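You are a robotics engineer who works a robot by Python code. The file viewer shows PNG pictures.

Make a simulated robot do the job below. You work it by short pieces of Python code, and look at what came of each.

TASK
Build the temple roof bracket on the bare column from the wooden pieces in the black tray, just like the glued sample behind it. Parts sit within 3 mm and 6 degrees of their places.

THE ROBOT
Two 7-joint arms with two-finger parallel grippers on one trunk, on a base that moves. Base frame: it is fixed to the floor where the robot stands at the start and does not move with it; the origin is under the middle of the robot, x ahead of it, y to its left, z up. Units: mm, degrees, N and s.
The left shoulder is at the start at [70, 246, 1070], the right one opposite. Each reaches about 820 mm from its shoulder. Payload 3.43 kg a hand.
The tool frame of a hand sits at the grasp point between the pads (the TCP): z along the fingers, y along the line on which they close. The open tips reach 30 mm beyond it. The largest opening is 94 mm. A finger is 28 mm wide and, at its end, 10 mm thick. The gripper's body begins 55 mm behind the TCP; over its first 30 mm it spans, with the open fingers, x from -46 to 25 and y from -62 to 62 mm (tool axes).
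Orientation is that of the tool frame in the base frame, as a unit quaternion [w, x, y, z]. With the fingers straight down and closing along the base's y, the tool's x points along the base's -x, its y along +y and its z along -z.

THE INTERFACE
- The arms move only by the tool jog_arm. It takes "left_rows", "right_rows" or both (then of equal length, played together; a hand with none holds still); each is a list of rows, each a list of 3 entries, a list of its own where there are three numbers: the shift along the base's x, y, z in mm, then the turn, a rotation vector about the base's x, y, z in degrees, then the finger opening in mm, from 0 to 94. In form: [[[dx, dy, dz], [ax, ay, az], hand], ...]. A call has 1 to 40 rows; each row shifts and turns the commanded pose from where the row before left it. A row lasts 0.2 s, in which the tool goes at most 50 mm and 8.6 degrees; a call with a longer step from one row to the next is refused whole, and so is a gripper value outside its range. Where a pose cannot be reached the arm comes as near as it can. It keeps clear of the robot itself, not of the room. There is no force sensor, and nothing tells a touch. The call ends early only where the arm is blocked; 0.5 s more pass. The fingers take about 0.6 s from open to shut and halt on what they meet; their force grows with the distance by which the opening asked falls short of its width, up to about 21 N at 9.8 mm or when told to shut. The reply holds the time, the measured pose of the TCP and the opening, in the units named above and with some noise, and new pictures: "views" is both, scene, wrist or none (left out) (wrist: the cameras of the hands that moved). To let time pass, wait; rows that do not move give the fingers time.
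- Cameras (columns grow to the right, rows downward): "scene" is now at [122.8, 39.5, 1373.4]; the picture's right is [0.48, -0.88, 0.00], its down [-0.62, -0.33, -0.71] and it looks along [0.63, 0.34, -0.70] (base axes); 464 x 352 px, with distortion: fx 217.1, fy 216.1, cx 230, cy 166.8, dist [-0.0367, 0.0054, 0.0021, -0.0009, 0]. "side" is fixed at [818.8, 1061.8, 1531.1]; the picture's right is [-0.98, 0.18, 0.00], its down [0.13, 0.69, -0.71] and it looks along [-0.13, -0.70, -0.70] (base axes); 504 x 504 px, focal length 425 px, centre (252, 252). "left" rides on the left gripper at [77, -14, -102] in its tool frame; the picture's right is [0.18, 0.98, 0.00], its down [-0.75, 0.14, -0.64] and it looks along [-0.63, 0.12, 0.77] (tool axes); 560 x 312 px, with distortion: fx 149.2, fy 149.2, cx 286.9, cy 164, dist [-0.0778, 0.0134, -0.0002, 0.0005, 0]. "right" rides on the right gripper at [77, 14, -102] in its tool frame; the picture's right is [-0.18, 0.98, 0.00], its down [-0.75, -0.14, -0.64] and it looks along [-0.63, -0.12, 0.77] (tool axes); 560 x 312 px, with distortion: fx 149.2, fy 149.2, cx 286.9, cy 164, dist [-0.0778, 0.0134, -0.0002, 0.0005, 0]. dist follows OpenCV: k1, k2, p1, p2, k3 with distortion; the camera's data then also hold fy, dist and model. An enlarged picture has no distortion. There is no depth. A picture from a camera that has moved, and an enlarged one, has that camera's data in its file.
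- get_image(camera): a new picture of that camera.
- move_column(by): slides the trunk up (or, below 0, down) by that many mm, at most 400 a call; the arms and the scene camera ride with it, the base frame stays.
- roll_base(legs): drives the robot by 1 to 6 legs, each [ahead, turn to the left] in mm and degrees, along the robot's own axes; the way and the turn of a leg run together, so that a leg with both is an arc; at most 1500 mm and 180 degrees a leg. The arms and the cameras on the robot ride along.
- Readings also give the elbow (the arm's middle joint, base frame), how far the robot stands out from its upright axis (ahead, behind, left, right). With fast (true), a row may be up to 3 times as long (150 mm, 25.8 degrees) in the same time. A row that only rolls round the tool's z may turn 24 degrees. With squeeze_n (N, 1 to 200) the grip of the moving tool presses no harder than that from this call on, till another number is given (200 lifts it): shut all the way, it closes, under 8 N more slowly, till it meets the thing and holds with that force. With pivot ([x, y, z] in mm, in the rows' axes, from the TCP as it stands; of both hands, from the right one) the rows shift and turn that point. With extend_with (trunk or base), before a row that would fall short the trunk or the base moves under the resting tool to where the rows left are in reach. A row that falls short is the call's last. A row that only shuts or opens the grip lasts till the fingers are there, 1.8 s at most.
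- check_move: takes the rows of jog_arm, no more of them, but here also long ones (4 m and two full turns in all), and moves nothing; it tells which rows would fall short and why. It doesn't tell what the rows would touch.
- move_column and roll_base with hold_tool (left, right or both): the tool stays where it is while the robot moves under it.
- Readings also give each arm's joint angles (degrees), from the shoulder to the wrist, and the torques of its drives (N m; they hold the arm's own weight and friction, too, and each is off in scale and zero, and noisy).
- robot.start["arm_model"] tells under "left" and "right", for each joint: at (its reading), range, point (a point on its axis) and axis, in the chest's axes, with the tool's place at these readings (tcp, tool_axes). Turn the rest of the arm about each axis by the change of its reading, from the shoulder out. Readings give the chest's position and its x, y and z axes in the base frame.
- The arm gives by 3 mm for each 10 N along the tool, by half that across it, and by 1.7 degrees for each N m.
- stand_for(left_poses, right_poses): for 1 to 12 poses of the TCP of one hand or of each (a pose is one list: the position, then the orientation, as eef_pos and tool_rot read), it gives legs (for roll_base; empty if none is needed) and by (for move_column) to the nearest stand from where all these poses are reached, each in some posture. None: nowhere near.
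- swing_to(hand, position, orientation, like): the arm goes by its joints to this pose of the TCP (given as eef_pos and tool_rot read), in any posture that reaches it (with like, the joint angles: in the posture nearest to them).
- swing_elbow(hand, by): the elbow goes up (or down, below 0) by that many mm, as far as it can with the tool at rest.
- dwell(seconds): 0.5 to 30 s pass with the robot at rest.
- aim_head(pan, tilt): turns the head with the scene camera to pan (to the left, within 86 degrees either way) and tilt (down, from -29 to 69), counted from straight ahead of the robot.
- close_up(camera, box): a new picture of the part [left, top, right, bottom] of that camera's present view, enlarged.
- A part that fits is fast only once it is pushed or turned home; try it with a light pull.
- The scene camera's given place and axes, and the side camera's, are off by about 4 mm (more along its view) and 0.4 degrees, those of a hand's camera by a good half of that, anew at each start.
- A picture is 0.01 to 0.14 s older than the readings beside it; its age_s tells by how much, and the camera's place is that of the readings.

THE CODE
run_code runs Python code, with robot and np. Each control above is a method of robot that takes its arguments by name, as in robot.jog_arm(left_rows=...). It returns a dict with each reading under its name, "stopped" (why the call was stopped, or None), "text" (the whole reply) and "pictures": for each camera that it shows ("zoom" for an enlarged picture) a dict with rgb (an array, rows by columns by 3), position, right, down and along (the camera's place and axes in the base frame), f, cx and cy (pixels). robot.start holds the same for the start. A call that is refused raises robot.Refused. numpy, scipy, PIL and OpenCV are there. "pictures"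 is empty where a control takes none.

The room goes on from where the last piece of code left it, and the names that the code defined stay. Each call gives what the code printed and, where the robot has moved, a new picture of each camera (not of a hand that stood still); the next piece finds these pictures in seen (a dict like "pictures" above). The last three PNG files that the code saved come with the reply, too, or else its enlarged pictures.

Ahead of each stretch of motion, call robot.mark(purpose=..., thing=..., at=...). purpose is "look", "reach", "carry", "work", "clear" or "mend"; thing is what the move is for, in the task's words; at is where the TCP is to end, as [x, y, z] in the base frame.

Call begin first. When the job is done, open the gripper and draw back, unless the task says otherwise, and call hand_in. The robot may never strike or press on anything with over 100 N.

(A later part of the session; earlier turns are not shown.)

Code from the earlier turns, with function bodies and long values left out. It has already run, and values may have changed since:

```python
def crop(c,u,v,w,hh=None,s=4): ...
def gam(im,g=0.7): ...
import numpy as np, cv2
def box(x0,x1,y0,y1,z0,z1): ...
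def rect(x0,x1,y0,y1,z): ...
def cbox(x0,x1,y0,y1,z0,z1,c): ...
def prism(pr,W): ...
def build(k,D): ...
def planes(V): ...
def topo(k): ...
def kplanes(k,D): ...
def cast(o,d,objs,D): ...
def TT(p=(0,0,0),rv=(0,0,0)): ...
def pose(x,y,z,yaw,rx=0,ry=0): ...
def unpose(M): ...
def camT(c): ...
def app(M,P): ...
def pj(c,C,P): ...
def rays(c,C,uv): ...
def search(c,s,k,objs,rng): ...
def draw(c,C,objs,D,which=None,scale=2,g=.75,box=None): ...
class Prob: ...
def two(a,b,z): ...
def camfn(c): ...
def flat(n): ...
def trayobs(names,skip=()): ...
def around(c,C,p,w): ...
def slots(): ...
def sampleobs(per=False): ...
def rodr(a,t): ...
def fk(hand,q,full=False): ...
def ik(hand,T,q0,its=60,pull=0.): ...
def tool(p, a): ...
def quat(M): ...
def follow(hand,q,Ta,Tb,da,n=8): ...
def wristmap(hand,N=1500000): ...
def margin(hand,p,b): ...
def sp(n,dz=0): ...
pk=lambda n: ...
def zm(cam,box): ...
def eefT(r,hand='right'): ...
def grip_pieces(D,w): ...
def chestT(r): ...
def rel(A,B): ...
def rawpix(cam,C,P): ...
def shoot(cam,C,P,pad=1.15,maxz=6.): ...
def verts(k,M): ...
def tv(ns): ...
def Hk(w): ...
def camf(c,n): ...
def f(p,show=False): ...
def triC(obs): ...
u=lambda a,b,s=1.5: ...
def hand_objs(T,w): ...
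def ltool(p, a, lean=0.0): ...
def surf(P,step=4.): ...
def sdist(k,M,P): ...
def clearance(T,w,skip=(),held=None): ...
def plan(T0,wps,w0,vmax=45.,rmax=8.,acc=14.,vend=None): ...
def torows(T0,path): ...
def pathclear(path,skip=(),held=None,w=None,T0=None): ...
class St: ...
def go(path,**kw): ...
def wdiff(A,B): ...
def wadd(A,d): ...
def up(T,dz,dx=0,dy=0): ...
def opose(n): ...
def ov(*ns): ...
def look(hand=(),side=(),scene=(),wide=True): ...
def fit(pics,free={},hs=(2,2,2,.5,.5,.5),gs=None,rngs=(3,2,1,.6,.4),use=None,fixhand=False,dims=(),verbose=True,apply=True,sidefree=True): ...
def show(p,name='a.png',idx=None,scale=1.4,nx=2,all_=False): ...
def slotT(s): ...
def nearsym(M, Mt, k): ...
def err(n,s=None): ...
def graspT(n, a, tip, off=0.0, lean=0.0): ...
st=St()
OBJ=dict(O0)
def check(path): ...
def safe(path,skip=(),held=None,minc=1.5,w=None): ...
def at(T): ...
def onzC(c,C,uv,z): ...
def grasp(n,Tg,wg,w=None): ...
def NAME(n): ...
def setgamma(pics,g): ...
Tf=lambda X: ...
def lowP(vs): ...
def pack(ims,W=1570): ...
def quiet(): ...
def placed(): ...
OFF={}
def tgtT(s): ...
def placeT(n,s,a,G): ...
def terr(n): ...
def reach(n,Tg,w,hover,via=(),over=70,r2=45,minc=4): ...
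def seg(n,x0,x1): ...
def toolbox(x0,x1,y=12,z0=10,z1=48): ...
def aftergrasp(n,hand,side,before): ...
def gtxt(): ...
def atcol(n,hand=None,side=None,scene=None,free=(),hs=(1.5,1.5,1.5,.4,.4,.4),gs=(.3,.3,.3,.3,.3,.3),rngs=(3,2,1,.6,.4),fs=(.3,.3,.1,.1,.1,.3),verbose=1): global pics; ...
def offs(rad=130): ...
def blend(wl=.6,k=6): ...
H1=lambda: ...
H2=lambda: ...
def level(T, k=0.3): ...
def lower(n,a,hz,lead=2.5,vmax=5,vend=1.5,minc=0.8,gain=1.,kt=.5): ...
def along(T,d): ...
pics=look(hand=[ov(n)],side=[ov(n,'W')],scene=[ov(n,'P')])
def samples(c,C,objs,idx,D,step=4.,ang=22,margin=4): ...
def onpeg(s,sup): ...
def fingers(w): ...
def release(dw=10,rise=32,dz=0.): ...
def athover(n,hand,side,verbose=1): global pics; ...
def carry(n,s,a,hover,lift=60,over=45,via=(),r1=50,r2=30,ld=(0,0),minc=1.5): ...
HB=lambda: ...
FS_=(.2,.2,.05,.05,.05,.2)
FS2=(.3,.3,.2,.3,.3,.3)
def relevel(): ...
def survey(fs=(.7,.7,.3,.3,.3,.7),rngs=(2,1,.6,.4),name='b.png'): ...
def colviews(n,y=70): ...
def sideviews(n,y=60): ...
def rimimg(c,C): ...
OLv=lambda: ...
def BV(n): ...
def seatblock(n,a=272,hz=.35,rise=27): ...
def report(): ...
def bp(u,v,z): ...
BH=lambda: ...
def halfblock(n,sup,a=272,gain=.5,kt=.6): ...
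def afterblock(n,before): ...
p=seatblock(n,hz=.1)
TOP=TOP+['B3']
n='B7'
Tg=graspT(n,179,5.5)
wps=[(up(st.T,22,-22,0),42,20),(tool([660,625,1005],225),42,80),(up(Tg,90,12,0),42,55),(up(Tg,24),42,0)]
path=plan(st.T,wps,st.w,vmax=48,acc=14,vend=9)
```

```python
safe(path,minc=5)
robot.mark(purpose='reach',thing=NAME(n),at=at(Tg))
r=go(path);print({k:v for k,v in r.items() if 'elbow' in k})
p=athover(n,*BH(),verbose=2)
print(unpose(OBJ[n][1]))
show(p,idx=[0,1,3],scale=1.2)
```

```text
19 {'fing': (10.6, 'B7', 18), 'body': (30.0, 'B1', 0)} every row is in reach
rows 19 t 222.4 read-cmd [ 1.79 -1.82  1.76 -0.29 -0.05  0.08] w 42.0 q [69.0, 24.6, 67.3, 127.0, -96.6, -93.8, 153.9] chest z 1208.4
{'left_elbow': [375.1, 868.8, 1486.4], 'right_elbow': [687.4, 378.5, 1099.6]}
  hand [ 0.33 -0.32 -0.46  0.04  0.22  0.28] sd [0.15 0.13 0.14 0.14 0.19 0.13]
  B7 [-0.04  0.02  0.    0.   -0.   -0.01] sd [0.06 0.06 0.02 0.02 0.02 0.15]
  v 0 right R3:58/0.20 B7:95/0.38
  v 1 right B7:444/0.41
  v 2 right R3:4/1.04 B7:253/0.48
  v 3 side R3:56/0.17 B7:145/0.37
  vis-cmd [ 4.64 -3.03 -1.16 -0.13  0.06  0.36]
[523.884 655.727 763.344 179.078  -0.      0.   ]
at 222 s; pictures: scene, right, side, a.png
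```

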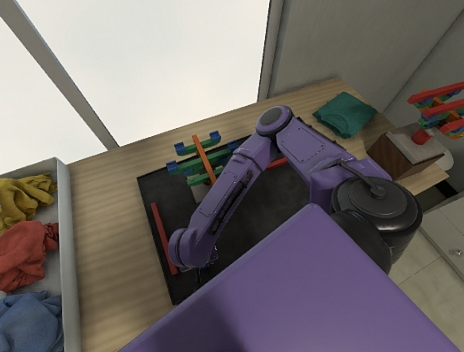

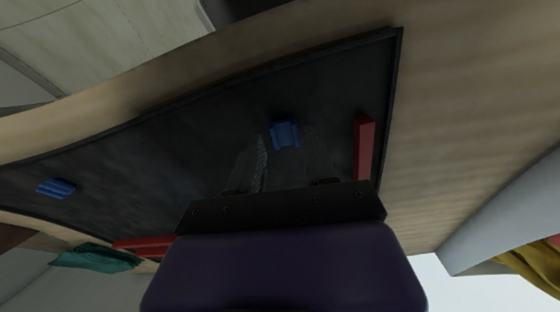

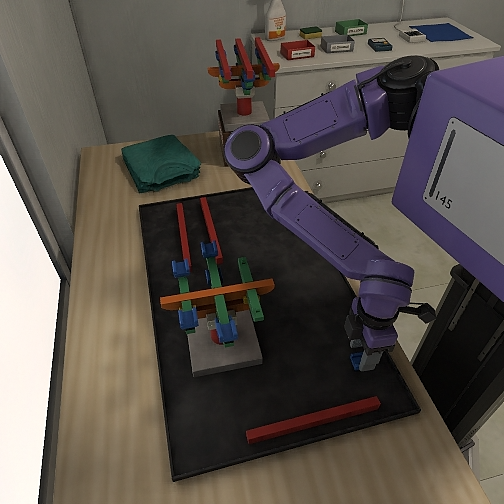

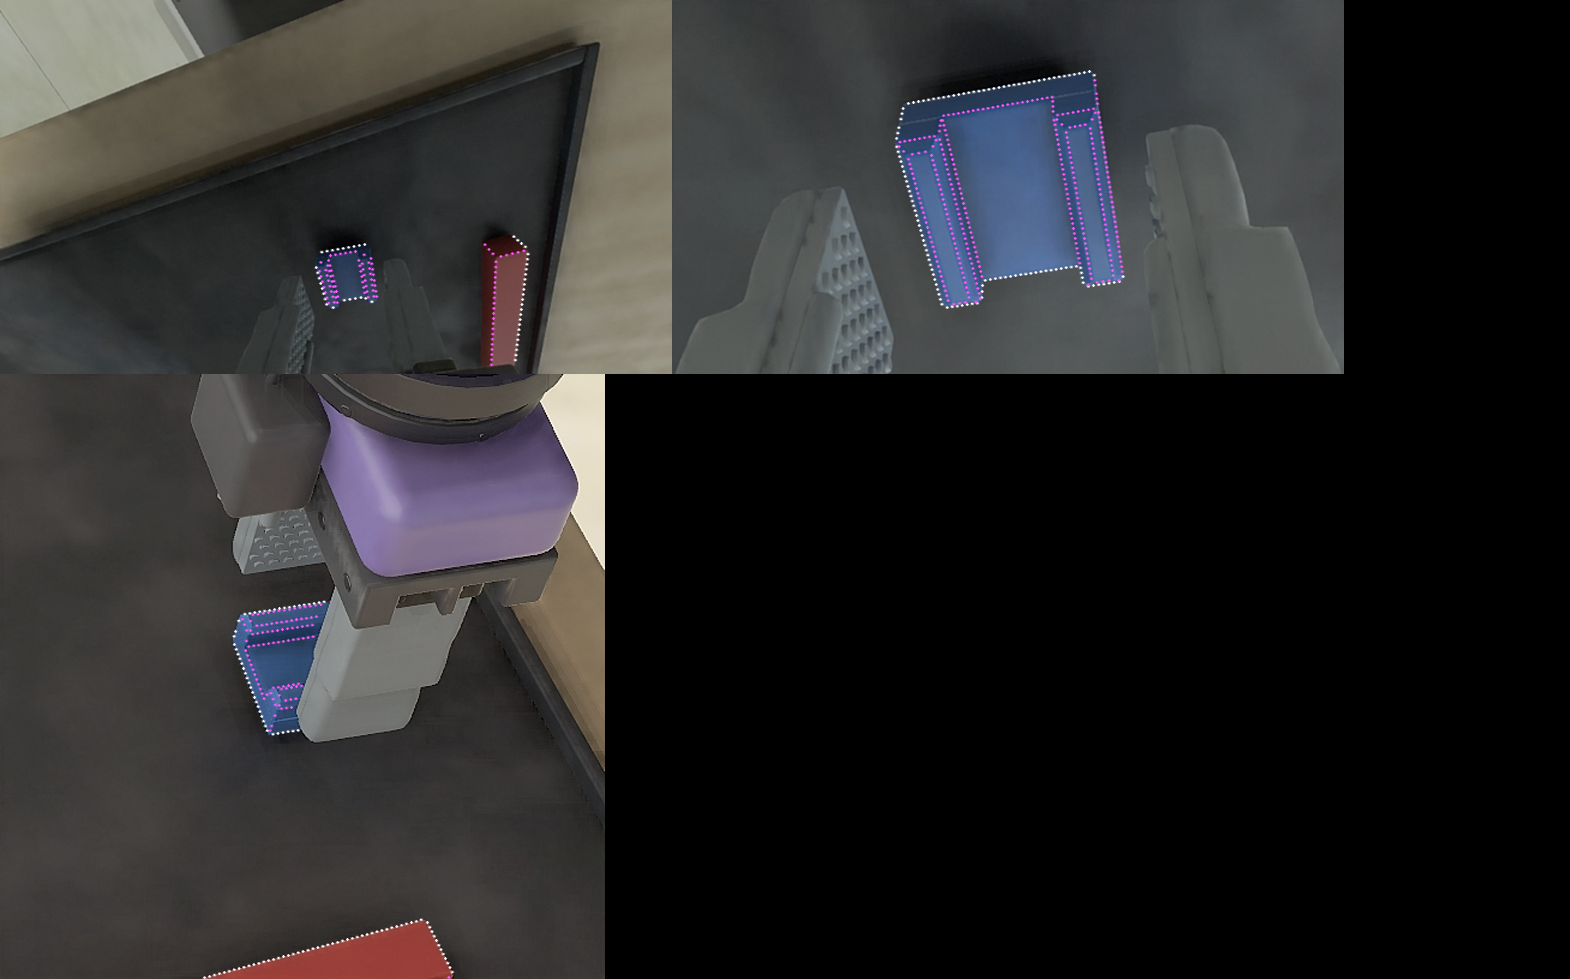

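```python
Tg=graspT(n,179,5.5);before=OBJ[n][1].copy()
grasp(n,Tg,24.5)
p=afterblock(n,before)
relevel();onpeg('b2n+','GS')
EXP=np.array([4.1,-2.2,-.3,0.1,-.1,0.1])
carry(n,'b2n+',272,10,lift=60,over=42,via=[(tool([640,628,995],240),70)],r1=40,r2=28,ld=(6,0),minc=2.)
relevel()
p=atcol(n,*BV(n),free=TOP,hs=(2.5,2.5,2.5,.5,.5,.5),rngs=(4,3,2,1,.6,.4),fs=FS_)
show(p,idx=[1,2,3,5],scale=1.2)
```

```text
5 {'fing': (5.5, 'tray', 4), 'body': (30.0, 'B1', 0)} every row is in reach
rows 6 t 224.3 read-cmd [ 1.36 -1.36  1.49 -0.02  0.06 -0.2 ] w 29.7 q [66.8, 24.0, 65.3, 124.1, -101.0, -90.9, 152.9] chest z 1208.4
  hand [-0.02  0.83  0.61  0.16  0.08 -0.19] sd [0.2  0.26 0.28 0.31 0.31 0.14]
  grip [-0.6   0.01 -0.19 -0.08  0.27 -0.27] sd [0.1  0.05 0.13 0.12 0.14 0.08]
  res [0.22, 0.31, 0.27, 0.21]
  vis-cmd [ 4.63 -2.21 -0.55  0.03  0.14  0.17]
G [-0.6  -0.01 35.69 -0.08 -0.27  0.27] moved [ 0.53  0.91  0.42  0.24 -0.19 -0.46]
target b2n+ [-0.32 -0.34  0.    0.1 ]
19 {'fing': (12.2, 'tray', 0), 'body': (30.0, 'B1', 0), 'held': (3.8, 'GS', 18)} every row is in reach
rows 19 t 228.5 read-cmd [ 1.73  0.19  1.46  0.12 -0.21 -0.14] w 29.8 q [79.0, 46.5, 94.3, 119.1, -62.8, -110.2, 30.8] chest z 1209.6
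  hand [ 0.45  0.04  0.45 -0.02 -0.03 -0.26] sd [0.04 0.05 0.08 0.02 0.03 0.02]
  GM1 [-0.21 -0.06 -0.01  0.   -0.02 -0.02] sd [0.06 0.09 0.05 0.05 0.05 0.08]
  GL [ 0.02  0.02  0.01  0.01  0.01 -0.04] sd [0.03 0.05 0.04 0.04 0.05 0.03]
  GS [ 0.13 -0.03 -0.    0.02 -0.    0.02] sd [0.04 0.06 0.05 0.04 0.05 0.04]
  OL [-0.1   0.06 -0.02 -0.01  0.03  0.04] sd [0.08 0.04 0.04 0.05 0.04 0.03]
  B1 [ 0.02 -0.02  0.   -0.    0.   -0.01] sd [0.08 0.13 0.05 0.05 0.05 0.19]
  B2 [ 0.03 -0.01  0.   -0.    0.   -0.  ] sd [0.07 0.11 0.05 0.05 0.05 0.18]
  B3 [ 0.07 -0.1   0.05  0.    0.    0.02] sd [0.05 0.06 0.04 0.05 0.05 0.15]
  B6 [ 0.09 -0.08  0.02  0.    0.01  0.09] sd [0.03 0.04 0.04 0.05 0.05 0.11]
  grip [-0.24  0.11 -0.39 -0.08  0.03  0.  ] sd [0.05 0.05 0.06 0.15 0.13 0.08]
  scene [ 0.08 -1.   -0.2  -0.06  0.02 -0.03] sd [0.6  0.66 0.52 0.05 0.05 0.04]
  res [0.24, 0.34, 0.22, 0.34, 0.22, 0.29]
  vis-cmd [ 4.55 -2.16  0.15  0.07 -0.13 -0.16]
G [-0.84 -0.12 36.08 -0.16 -0.31  0.26] 
TO TARGET [ 0.51  0.36 10.07  0.18  0.17 -0.25]
   GL   g2    [ 0.07  0.06  0.01  0.01  0.01 -0.11]
   GS   g2n   [-0.08 -0.37 -0.    0.02 -0.    0.13]
   GM1  g2f   [ 0.05 -0.15 -0.01  0.   -0.02  0.22]
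   OL   o2    [-0.17 -0.1  -0.02 -0.01  0.03  0.23]
   B6   b2c+  [ 0.61 -0.07  0.02  0.    0.01  0.15]
   B1   b2c-  [ 0.3   0.26  0.   -0.    0.   -0.  ]
   B2   b2f-  [ 0.5  -0.57  0.   -0.    0.    0.32]
   B3   b2f+  [-0.08 -0.6   0.05  0.    0.   -0.08]
at 228 s; pictures: scene, right, side, a.png
```

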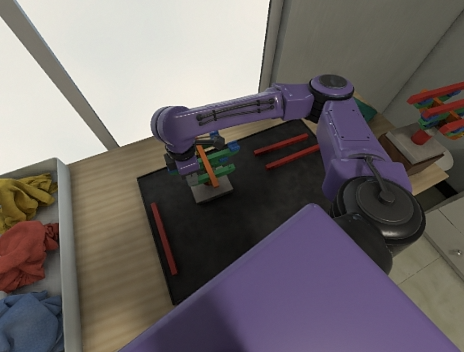

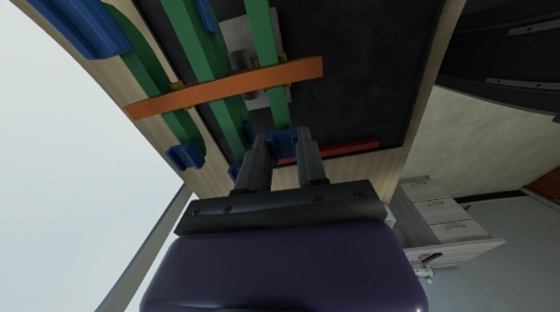

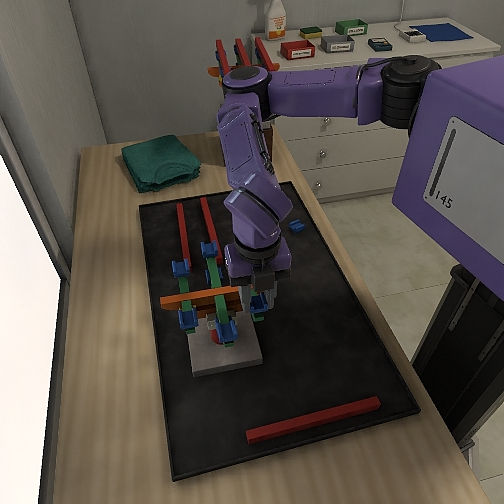

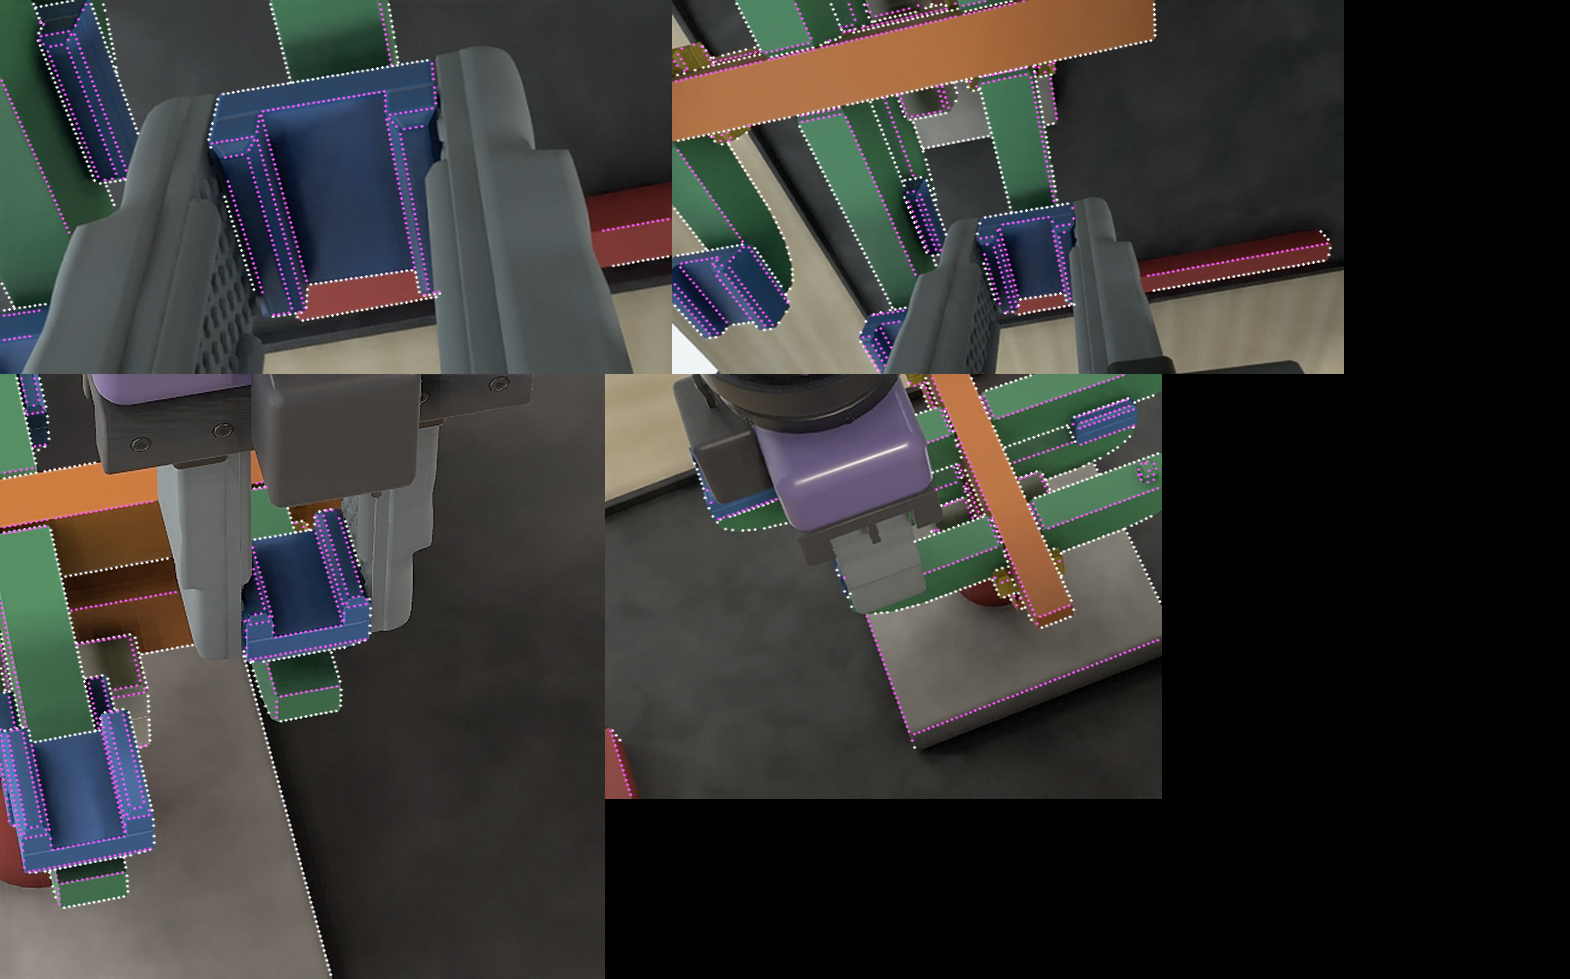

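```python
p=halfblock(n,'GS',gain=.5,kt=.3)
show(p,idx=[2,3],scale=1.2)
```

```text
target b2n+ [-0.21 -0.37  0.    0.13]
[ 0.4   0.4  10.07  0.18  0.17 -0.28]
{'fing': (9.0, 'GS', 3), 'body': (30.0, 'B1', 0), 'held': (-2.9, 'GS', 3)}
rows 4 t 229.4 read-cmd [1.16 0.07 2.73 0.17 0.   0.21] w 29.8 q [76.5, 46.3, 95.3, 118.8, -64.6, -110.4, 30.1] chest z 1212.0
G [-0.87 -0.13 36.12 -0.17 -0.34  0.25] 
TO TARGET [0.46 0.57 3.37 0.22 0.15 0.27]
   GL   g2    [ 0.06  0.11  0.03  0.03  0.03 -0.11]
   GS   g2n   [-0.   -0.27 -0.06  0.11 -0.22  0.12]
   GM1  g2f   [ 0.27 -0.11  0.02  0.   -0.5   0.16]
   OL   o2    [-0.23 -0.1  -0.06 -0.06  0.09  0.22]
   B6   b2c+  [ 0.58  0.04  0.19 -0.1   0.17  0.18]
   B1   b2c-  [ 0.29  0.28 -0.01 -0.07  0.03 -0.02]
   B2   b2f-  [ 0.48 -0.51 -0.01 -0.05  0.    0.3 ]
   B3   b2f+  [-0.15 -0.57  0.16 -0.    0.14 -0.09]
at 229 s; pictures: scene, right, side, a.png
```

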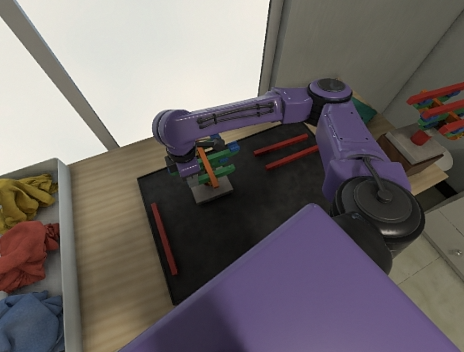

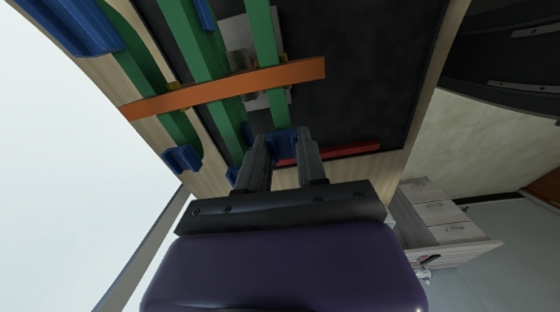

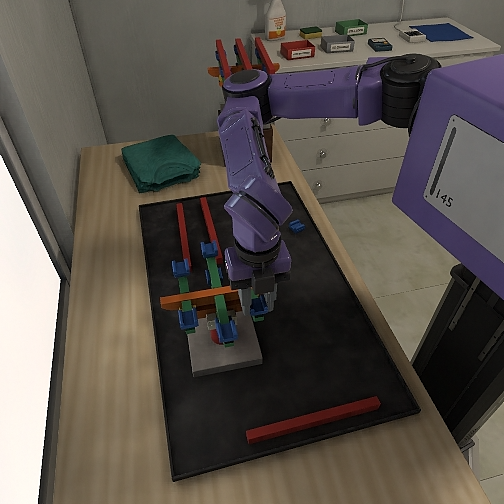

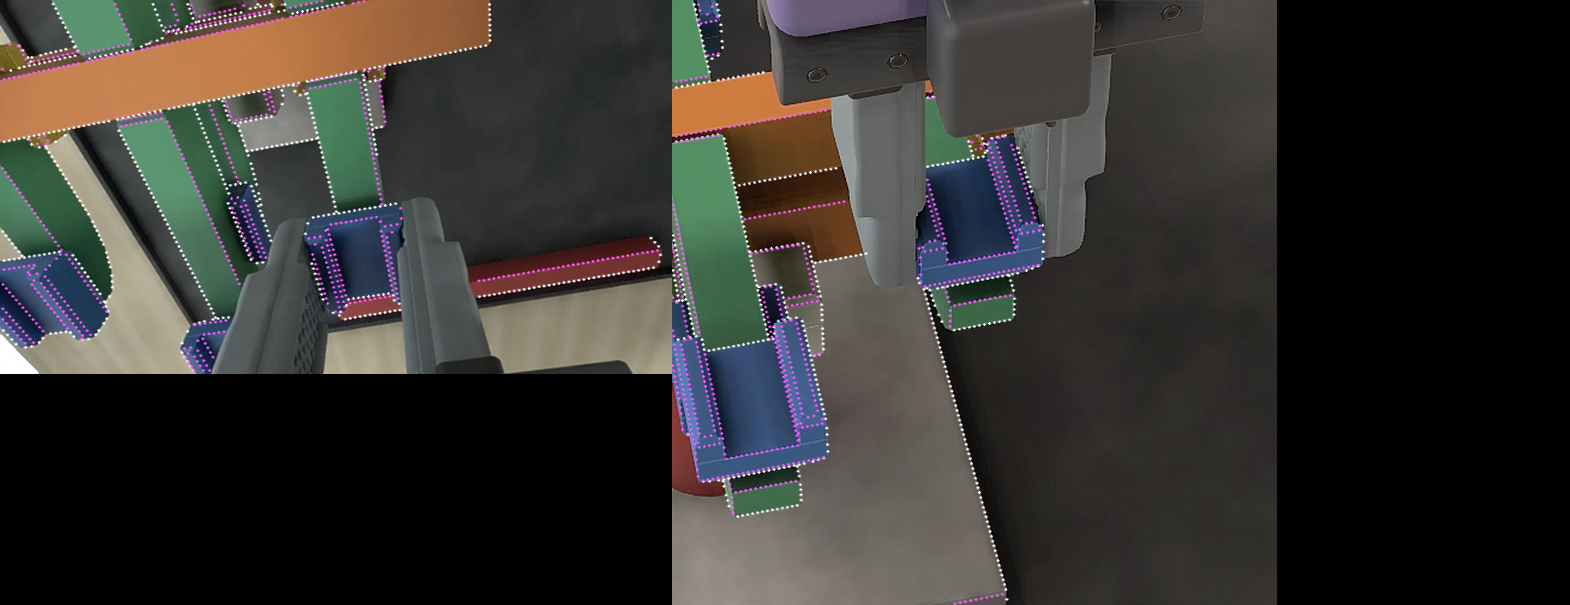

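```python
relevel();onpeg('b2n+','GS')
p=seatblock(n,hz=.25)
show(p,idx=[2,3],scale=1.2)
```

```text
target b2n+ [-0.13 -0.27  0.    0.12]
{'fing': (6.7, 'GS', 2), 'body': (30.0, 'B1', 0), 'held': (-2.4, 'GS', 0)}
rows 3 t 230.2 read-cmd [ 1.12 -1.27  4.25  0.21  0.03  0.32] w 29.8 q [76.2, 46.6, 95.2, 119.0, -65.1, -110.0, 29.8] chest z 1212.0
G [-0.87 -0.13 36.11 -0.18 -0.35  0.24] 
TO TARGET [ 0.21 -1.08  0.95  0.27  0.18  0.24]
   GL   g2    [ 0.06  0.11  0.06  0.04  0.03 -0.11]
   GS   g2n   [-0.03 -0.76 -0.08  0.27 -0.09  0.15]
   GM1  g2f   [ 0.28 -0.13  0.05  0.09 -0.53  0.2 ]
   OL   o2    [-0.25 -0.17 -0.03  0.03  0.06  0.25]
   B6   b2c+  [ 0.58 -0.    0.17 -0.08  0.15  0.18]
   B1   b2c-  [ 0.3   0.25  0.01 -0.06  0.03 -0.03]
   B2   b2f-  [ 0.5  -0.52  0.01 -0.03  0.02  0.31]
   B3   b2f+  [-0.21 -0.65  0.25  0.03  0.18 -0.06]
NOT RELEASED [ 0.21 -1.08  0.95  0.27  0.18  0.24] 0.2658370630094826
at 230 s; pictures: scene, side, a.png
```

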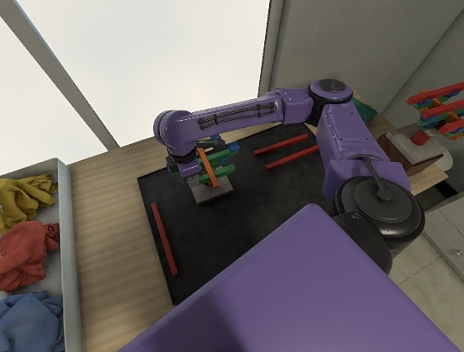

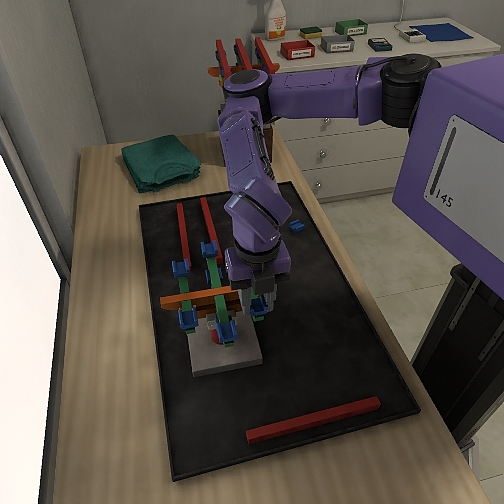

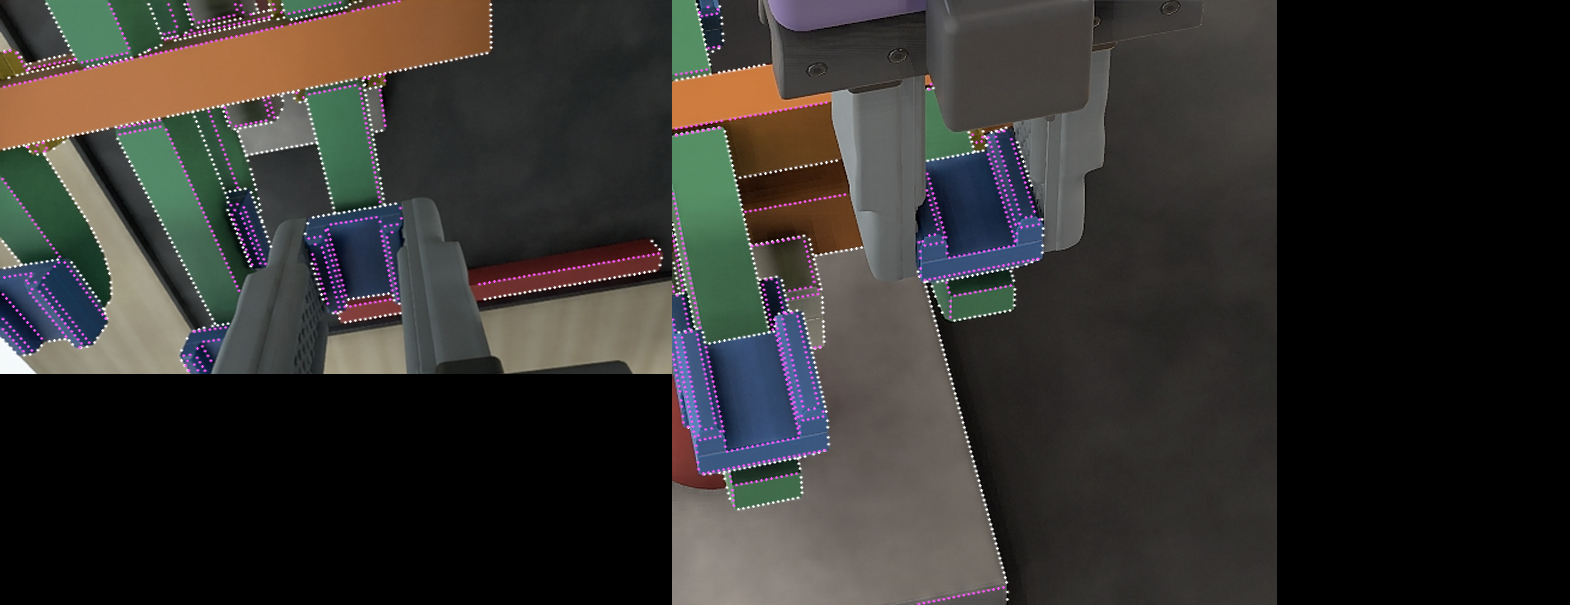

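```python
OFF['b2n+']=(-.05,-.1,0,.12)
def seatblock(n,a=272,hz=.35,rise=27,gain=.4):
    relevel()
    lower(n,a,hz,gain=gain,kt=.2)
    p=atcol(n,*BV(n),free=TOP,hs=(1,1,1,.3,.3,.3),gs=(.1,)*6,rngs=(2,1,.6,.4),fs=FS2,verbose=0)
    e=terr(n);tilt=max(np.abs(err(m)[[2,3]]).max() for m in ('GL','GS','GM1'))
    ok=np.abs(err(n)[:2]).max()<1.15 and -.6<e[2]<1.6 and np.abs(e[3:]).max()<1.5 and tilt<.6
    if not ok: print('NOT RELEASED',e,tilt);return p
    relevel()
    release(10,rise,dz=max(0,e[2]-.3) if e[2]>.7 else 0.)
    relevel()
    p=atcol(n,*BV(n),free=TOP+[n],fs=(.4,.4,.4,.4,.4,.6),verbose=0)
    return p
p=seatblock(n,hz=.1,gain=.55)
show(p,idx=[2,3],scale=1.2)
```

```text
{'fing': (6.7, 'GS', 0), 'body': (30.0, 'B1', 0), 'held': (-0.5, 'GS', 0)}
rows 2 t 231.2 read-cmd [ 1.94 -0.79  2.5   0.26  0.07 -0.04] w 29.8 q [76.2, 46.2, 94.9, 118.7, -65.3, -109.8, 30.3] chest z 1212.0
G [-0.87 -0.11 36.09 -0.19 -0.37  0.22] 
TO TARGET [-0.14  0.4  -0.65  0.27  0.19 -0.2 ]
   GL   g2    [ 0.06  0.04  0.02  0.    0.02 -0.11]
   GS   g2n   [-0.01 -0.48 -0.06 -0.82  0.03  0.26]
   GM1  g2f   [ 0.27 -0.06  0.06 -0.08 -0.5   0.21]
   OL   o2    [-0.27 -0.05  0.01 -0.3   0.04  0.24]
   B6   b2c+  [ 0.58  0.05  0.19 -0.08  0.16  0.19]
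   B1   b2c-  [ 0.3   0.23  0.01 -0.05  0.04 -0.04]
   B2   b2f-  [ 0.51 -0.51  0.01 -0.04  0.01  0.31]
   B3   b2f+  [-0.23 -0.46  0.13 -0.05  0.19 -0.03]
NOT RELEASED [-0.14  0.4  -0.65  0.27  0.19 -0.2 ] 0.8173163871808343
at 231 s; pictures: scene, side, a.png
```

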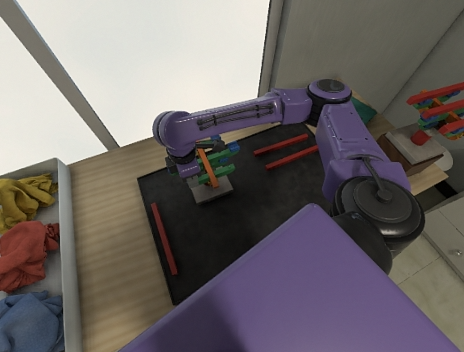

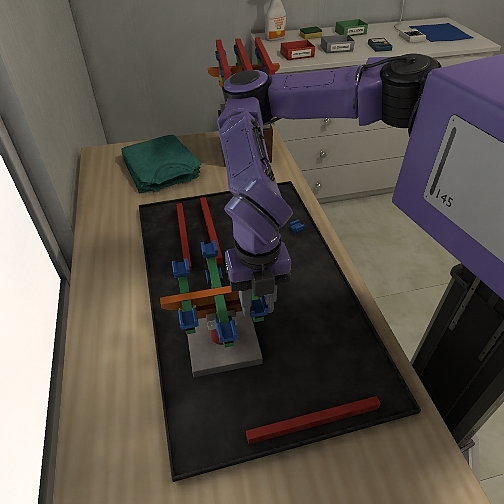

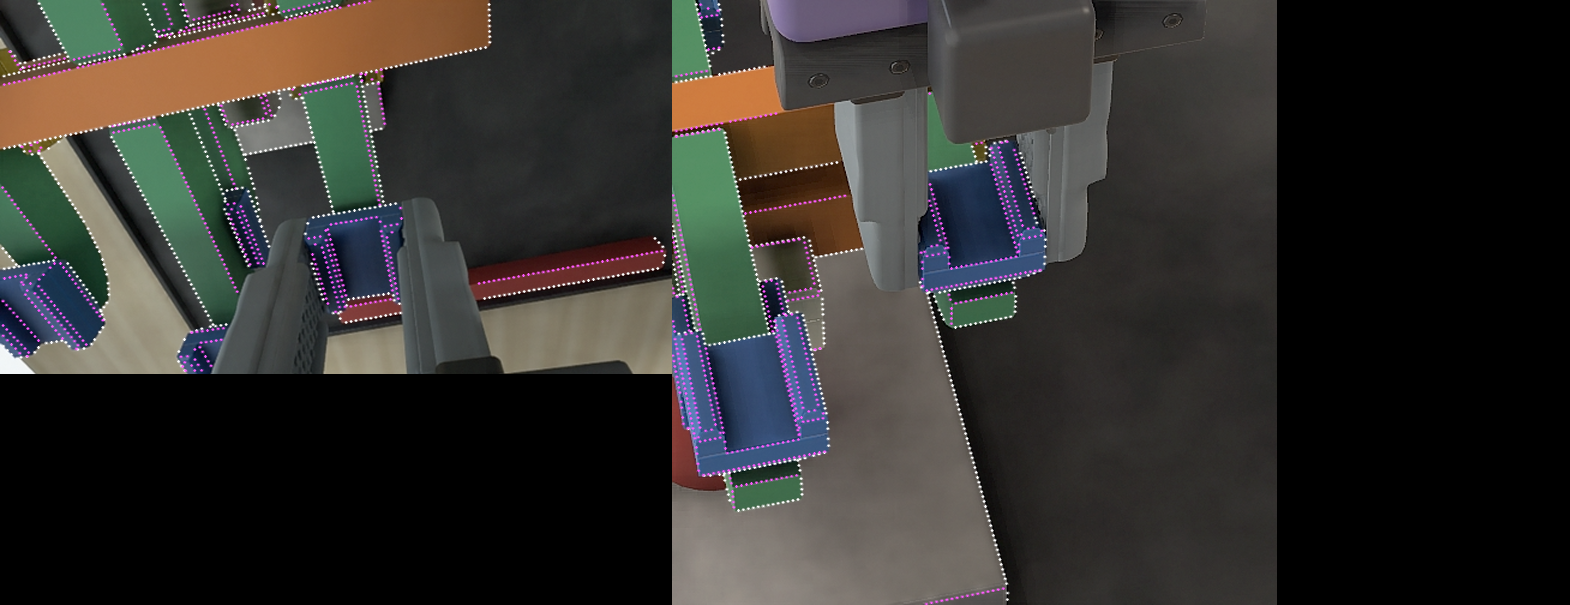

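```python
release(10,27,dz=0)
relevel()
p=atcol(n,*BV(n),free=TOP+[n],fs=(.4,.4,.4,.4,.4,.6),verbose=0)
show(p,idx=[2,3],scale=1.2)
```

```text
{'fing': (4.8, 'B7', 0), 'body': (30.0, 'B1', 0)}
rows 5 t 233.0 read-cmd [ 1.94 -1.49  1.3   0.26  0.07 -0.04] w 39.7 q [80.6, 46.4, 95.6, 119.3, -59.3, -112.7, 32.2] chest z 1207.0
   GL   g2    [ 0.07  0.05  0.03 -0.01 -0.   -0.1 ]
   GS   g2n   [ 0.05 -0.72 -0.03 -0.19 -0.4  -0.1 ]
   GM1  g2f   [ 0.35 -0.12  0.03 -0.08 -0.73  0.21]
   OL   o2    [-0.17 -0.08 -0.07 -0.11  0.03  0.23]
   B6   b2c+  [ 0.57  0.06  0.22 -0.08  0.2   0.18]
   B1   b2c-  [ 0.29  0.23  0.01 -0.11  0.05 -0.09]
   B2   b2f-  [ 0.6  -0.46  0.2  -0.11 -0.25  0.37]
   B3   b2f+  [-0.16 -0.47  0.19 -0.06  0.06 -0.02]
   B7   b2n+  [ 0.04 -0.01 -0.21  0.11  0.28 -0.12]
at 233 s; pictures: scene, right, side, a.png
```

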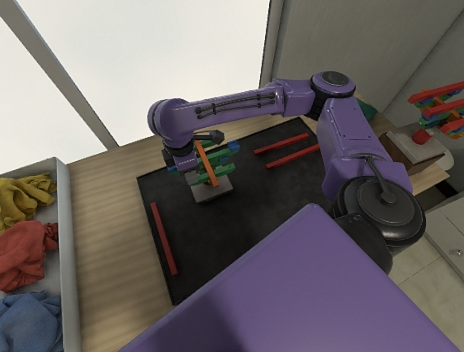

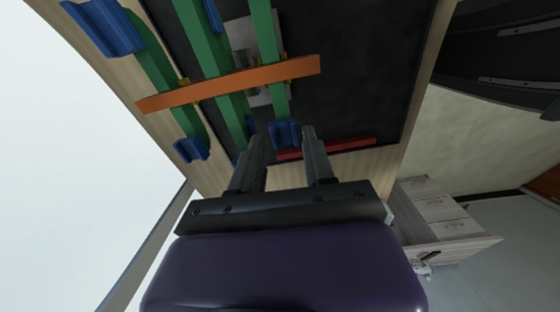

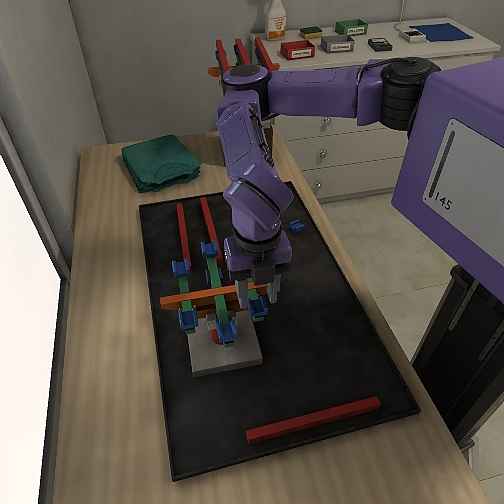

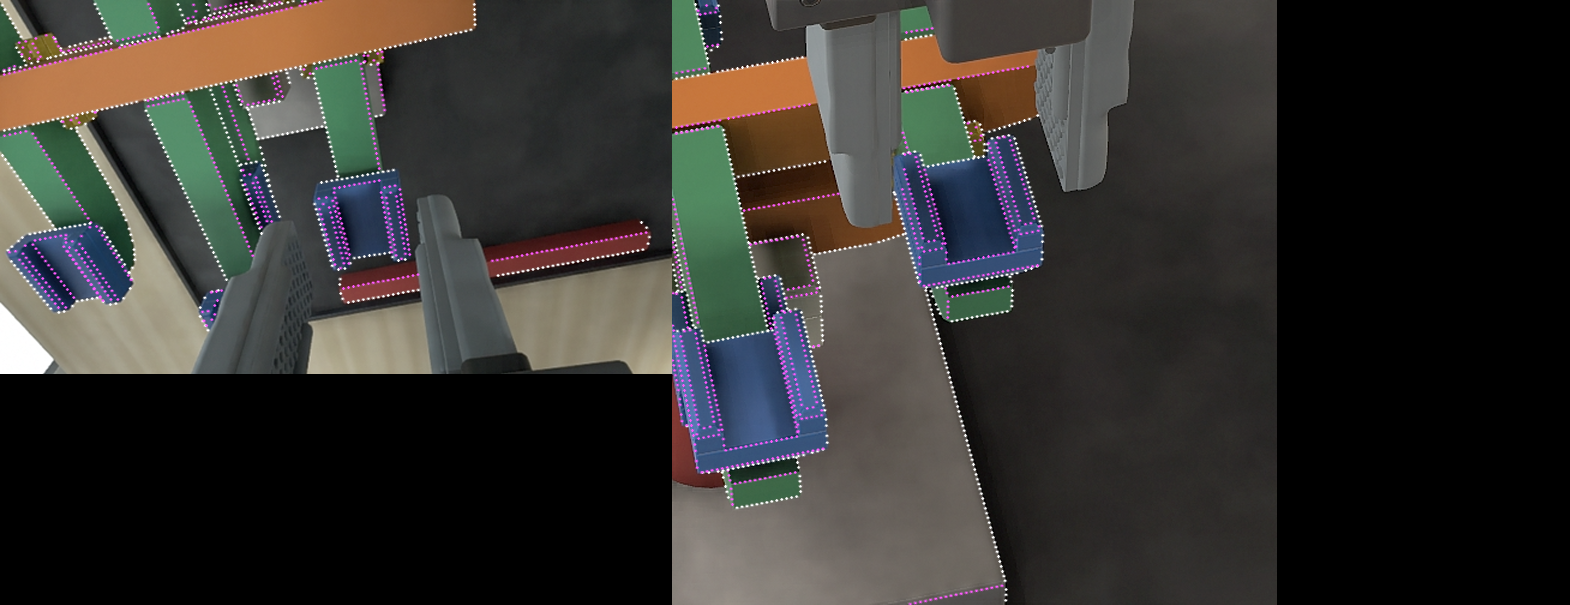

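```python
relevel();TOP=TOP+['B7']
n='B4'
Tg=graspT(n,201,5.5)
for v in ([690,390,985],[710,370,965],[680,380,950]):
    wps=[(up(st.T,16,-3,-30),42,20),(tool(v,240),42,90),(up(Tg,80,15,5),42,55),(up(Tg,24),42,0)]
    path=plan(st.T,wps,st.w,vmax=48,acc=14,vend=9)
    print(v,len(path),check(path+[(Tg,42)]),[clearance(M,w)['fing'][0] for M,w in path])
```

```text
[690, 390, 985] 16 right hand would fall short: row 8, 9, 10, 11, 12, 13 (row 8: joint 4 at its end (1 is at the shoulder); short by 30.0 mm and 6.0 degrees; another posture of the arm reaches the last pose; with extend_with the robot looks for a place from which the rows are in reach) [13.4, 21.0, 30.0, 30.0, 29.0, 30.0, 30.0, 30.0, 30.0, 30.0, 30.0, 30.0, 30.0, 24.7, 13.8, 10.6]
[710, 370, 965] 16 right hand would fall short: row 10, 11 (row 10: joint 4 at its end (1 is at the shoulder); short by 22.0 mm and 4.0 degrees; another posture of the arm reaches the last pose; with extend_with the robot looks for a place from which the rows are in reach) [13.5, 21.1, 30.0, 27.9, 23.4, 30.0, 30.0, 30.0, 30.0, 30.0, 30.0, 30.0, 30.0, 25.2, 14.0, 10.6]
[680, 380, 950] 16 right hand would fall short: row 8, 9, 10, 11, 12 (row 8: joint 4 at its end (1 is at the shoulder); short by 21.0 mm and 4.0 degrees; another posture of the arm reaches the last pose; with extend_with the robot looks for a place from which the rows are in reach) [13.5, 20.9, 27.0, 23.0, 13.4, 30.0, 30.0, 30.0, 30.0, 30.0, 30.0, 30.0, 30.0, 25.1, 13.9, 10.6]
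at 233 s; pictures: scene, side
```

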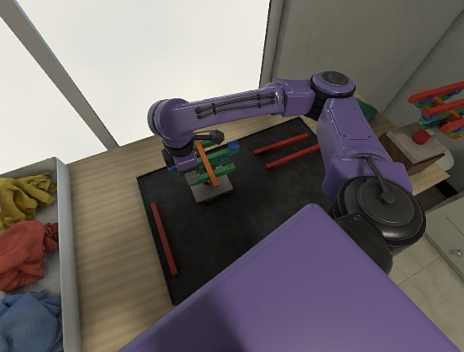

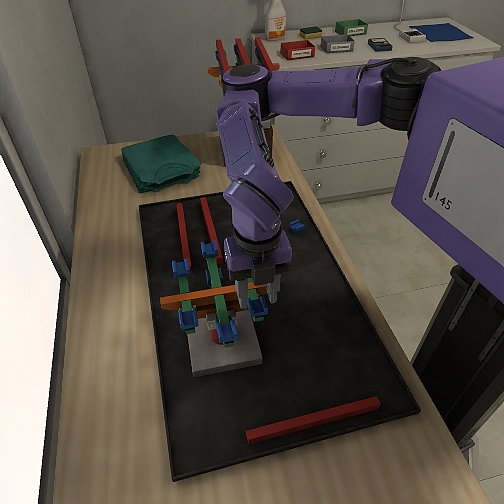

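```python
for v1,v2,v3 in (([728,400,1000],[680,265,900],(40,25,-8)),([735,400,1000],[690,255,890],(36,25,-10)),([740,390,1000],[690,245,880],(34,30,-10))):
    wps=[(up(st.T,16,0,-30),42,20),(tool(v1,250),42,70),(tool(v2,220),42,70),(up(Tg,*v3),42,20),(up(Tg,22),42,0)]
    path=plan(st.T,wps,st.w,vmax=46,acc=14,vend=9)
    print(v1,len(path),check(path+[(Tg,42)]),[clearance(M,w)['fing'][0] for M,w in path])
```

```text
[728, 400, 1000] 17 every row is in reach [13.6, 20.9, 30.0, 30.0, 26.9, 23.9, 30.0, 30.0, 30.0, 30.0, 30.0, 30.0, 30.0, 26.5, 15.3, 9.3, 9.2]
[735, 400, 1000] 17 every row is in reach [13.6, 21.1, 30.0, 30.0, 23.8, 20.3, 30.0, 30.0, 30.0, 30.0, 30.0, 30.0, 30.0, 22.9, 13.7, 8.7, 9.2]
[740, 390, 1000] 17 every row is in reach [13.7, 21.4, 30.0, 30.0, 21.9, 20.0, 30.0, 30.0, 30.0, 30.0, 30.0, 30.0, 30.0, 20.0, 12.0, 8.3, 9.2]
at 233 s; pictures: scene, side
```

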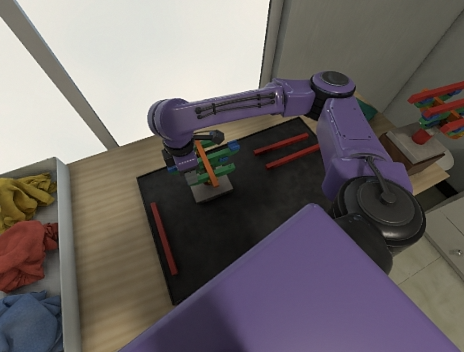

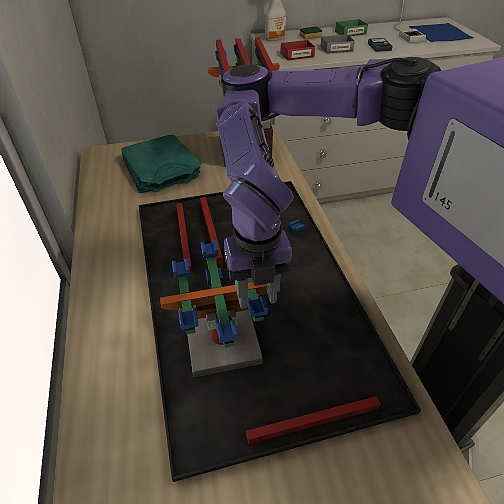

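```python
wps=[(up(st.T,16,0,-30),42,20),(tool([728,400,1000],250),42,70),(tool([680,265,900],220),42,70),(up(Tg,40,25,-8),42,20),(up(Tg,22),42,0)]
path=plan(st.T,wps,st.w,vmax=46,acc=14,vend=9)
safe(path,minc=5)
robot.mark(purpose='reach',thing=NAME(n),at=at(Tg))
r=go(path);print({k:v for k,v in r.items() if 'elbow' in k})
p=athover(n,*BH(),verbose=2)
print(unpose(OBJ[n][1]))
show(p,idx=[0,1,3],scale=1.2)
```

```text
17 {'fing': (9.2, 'B4', 16), 'body': (30.0, 'B1', 0)} every row is in reach
rows 17 t 236.9 read-cmd [ 0.42 -1.45  1.96 -0.06 -0.15  0.29] w 41.9 q [66.9, 127.5, 56.7, 137.2, -109.5, -53.9, 26.5] chest z 1211.4
{'left_elbow': [377.8, 871.7, 1490.1], 'right_elbow': [334.9, 130.8, 1257.1]}
  hand [-0.69 -1.67  0.97 -0.09  0.98  0.29] sd [0.2  0.19 0.16 0.21 0.21 0.33]
  B4 [ 0.06 -0.1   0.    0.   -0.   -0.23] sd [0.13 0.12 0.02 0.02 0.02 0.33]
  v 0 right B4:93/0.28
  v 1 right B4:431/0.52
  v 2 right B4:251/0.38
  v 3 side B4:117/0.33
  vis-cmd [ 4.72 -3.72  0.37 -0.01  0.74  0.25]
[ 543.349  236.792  763.343 -158.664    0.       0.001]
at 237 s; pictures: scene, right, side, a.png
```

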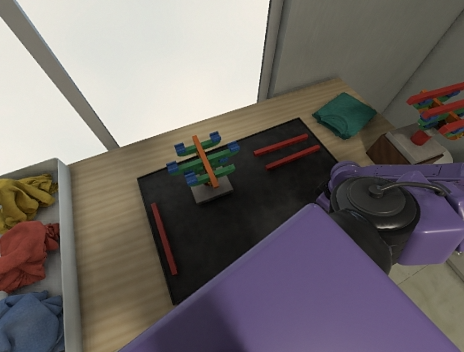

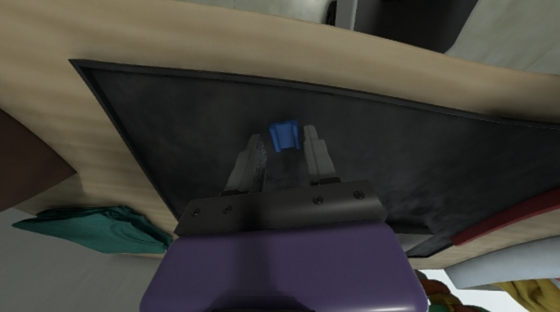

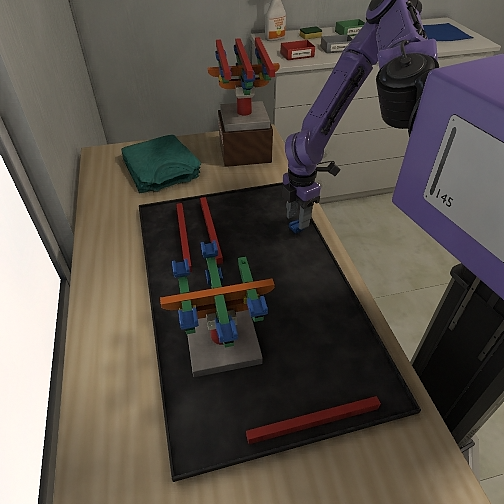

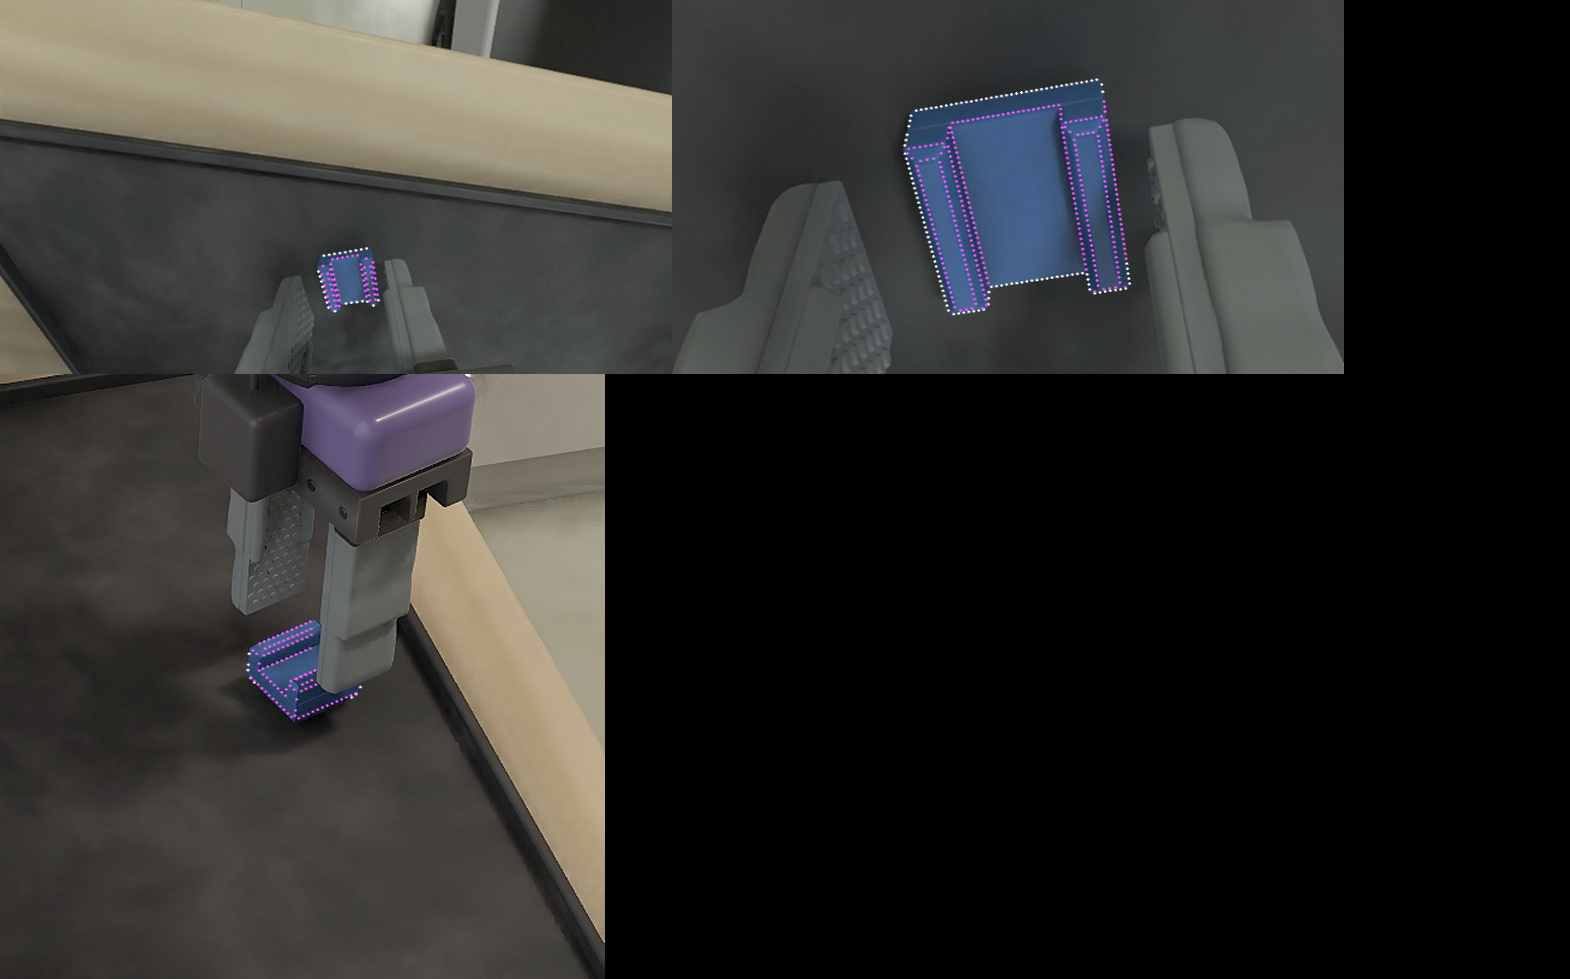

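```python
d=wdiff(st.cmd,st.T);d[3:5]=[0,0];st.T=wadd(st.cmd,d)
p=fit(pics,hs=(2,2,2,.06,.06,.3),free={n:(.5,.5,.02,.02,.02,.7)},rngs=(2,1,.6,.4))
Tg=graspT(n,201,5.5);before=OBJ[n][1].copy()
grasp(n,Tg,24.5)
p=afterblock(n,before)
relevel();onpeg('b2n-','GS')
Tp=placeT(n,'b2n-',272,st.G)
for v1,v2 in (([670,255,885],[738,400,1000]),([690,270,890],[742,410,1000])):
    wps=[(up(st.T,25,6,0),st.w,15),(tool(v1,222),st.w,70),(tool(v2,258),st.w,55),(up(Tp,36),st.w,24),(up(Tp,10),st.w,0)]
    path=plan(st.T,wps,st.w,vmax=42,acc=11,vend=7)
    print(len(path),check(path),[clearance(M,30,held=(n,st.G))['held'][0] for M,w in path])
```

```text
hand [-0.44 -0.03 -0.28  0.    0.03  0.05] sd [0.15 0.12 0.15 0.06 0.06 0.24]
  B4 [-0.   -0.01  0.   -0.   -0.    0.08] sd [0.13 0.12 0.02 0.02 0.02 0.25]
  res [0.25, 0.51, 0.41, 0.33]
  vis-cmd [ 4.28 -3.75  0.09  0.    0.03  0.3 ]
5 {'fing': (5.3, 'B4', 1), 'body': (30.0, 'B1', 0)} every row is in reach
rows 6 t 238.7 read-cmd [ 1.04 -2.23  2.54  0.06 -0.31  0.32] w 29.9 q [69.1, 123.4, 51.8, 133.8, -114.3, -50.7, 29.6] chest z 1211.4
  hand [ 0.78  0.18 -0.43 -0.02 -0.02 -0.02] sd [0.39 1.08 0.99 0.37 0.38 0.33]
  grip [0.9  0.07 0.8  0.01 0.08 0.01] sd [0.09 0.05 0.13 0.12 0.12 0.07]
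  res [0.27, 0.4, 0.31, 0.34]
  vis-cmd [ 5.06 -3.57 -0.34 -0.02  0.01  0.28]
G [ 0.9  -0.07 34.7   0.01 -0.09 -0.01] moved [-0.02 -0.23  0.37 -0.   -0.1  -0.01]
target b2n- [-0.06 -0.72  0.   -0.11]
17 every row is in reach [5.8, 20.3, 30.0, 30.0, 30.0, 30.0, 30.0, 30.0, 30.0, 30.0, 30.0, 26.7, 30.0, 27.9, 17.5, 7.8, 4.1]
17 every row is in reach [5.9, 20.6, 30.0, 30.0, 30.0, 30.0, 30.0, 30.0, 30.0, 30.0, 30.0, 24.6, 28.0, 27.9, 17.8, 7.9, 4.1]
at 239 s; pictures: scene, right, side, 895_zoom.png, 896_zoom.png, 897_zoom.png
```

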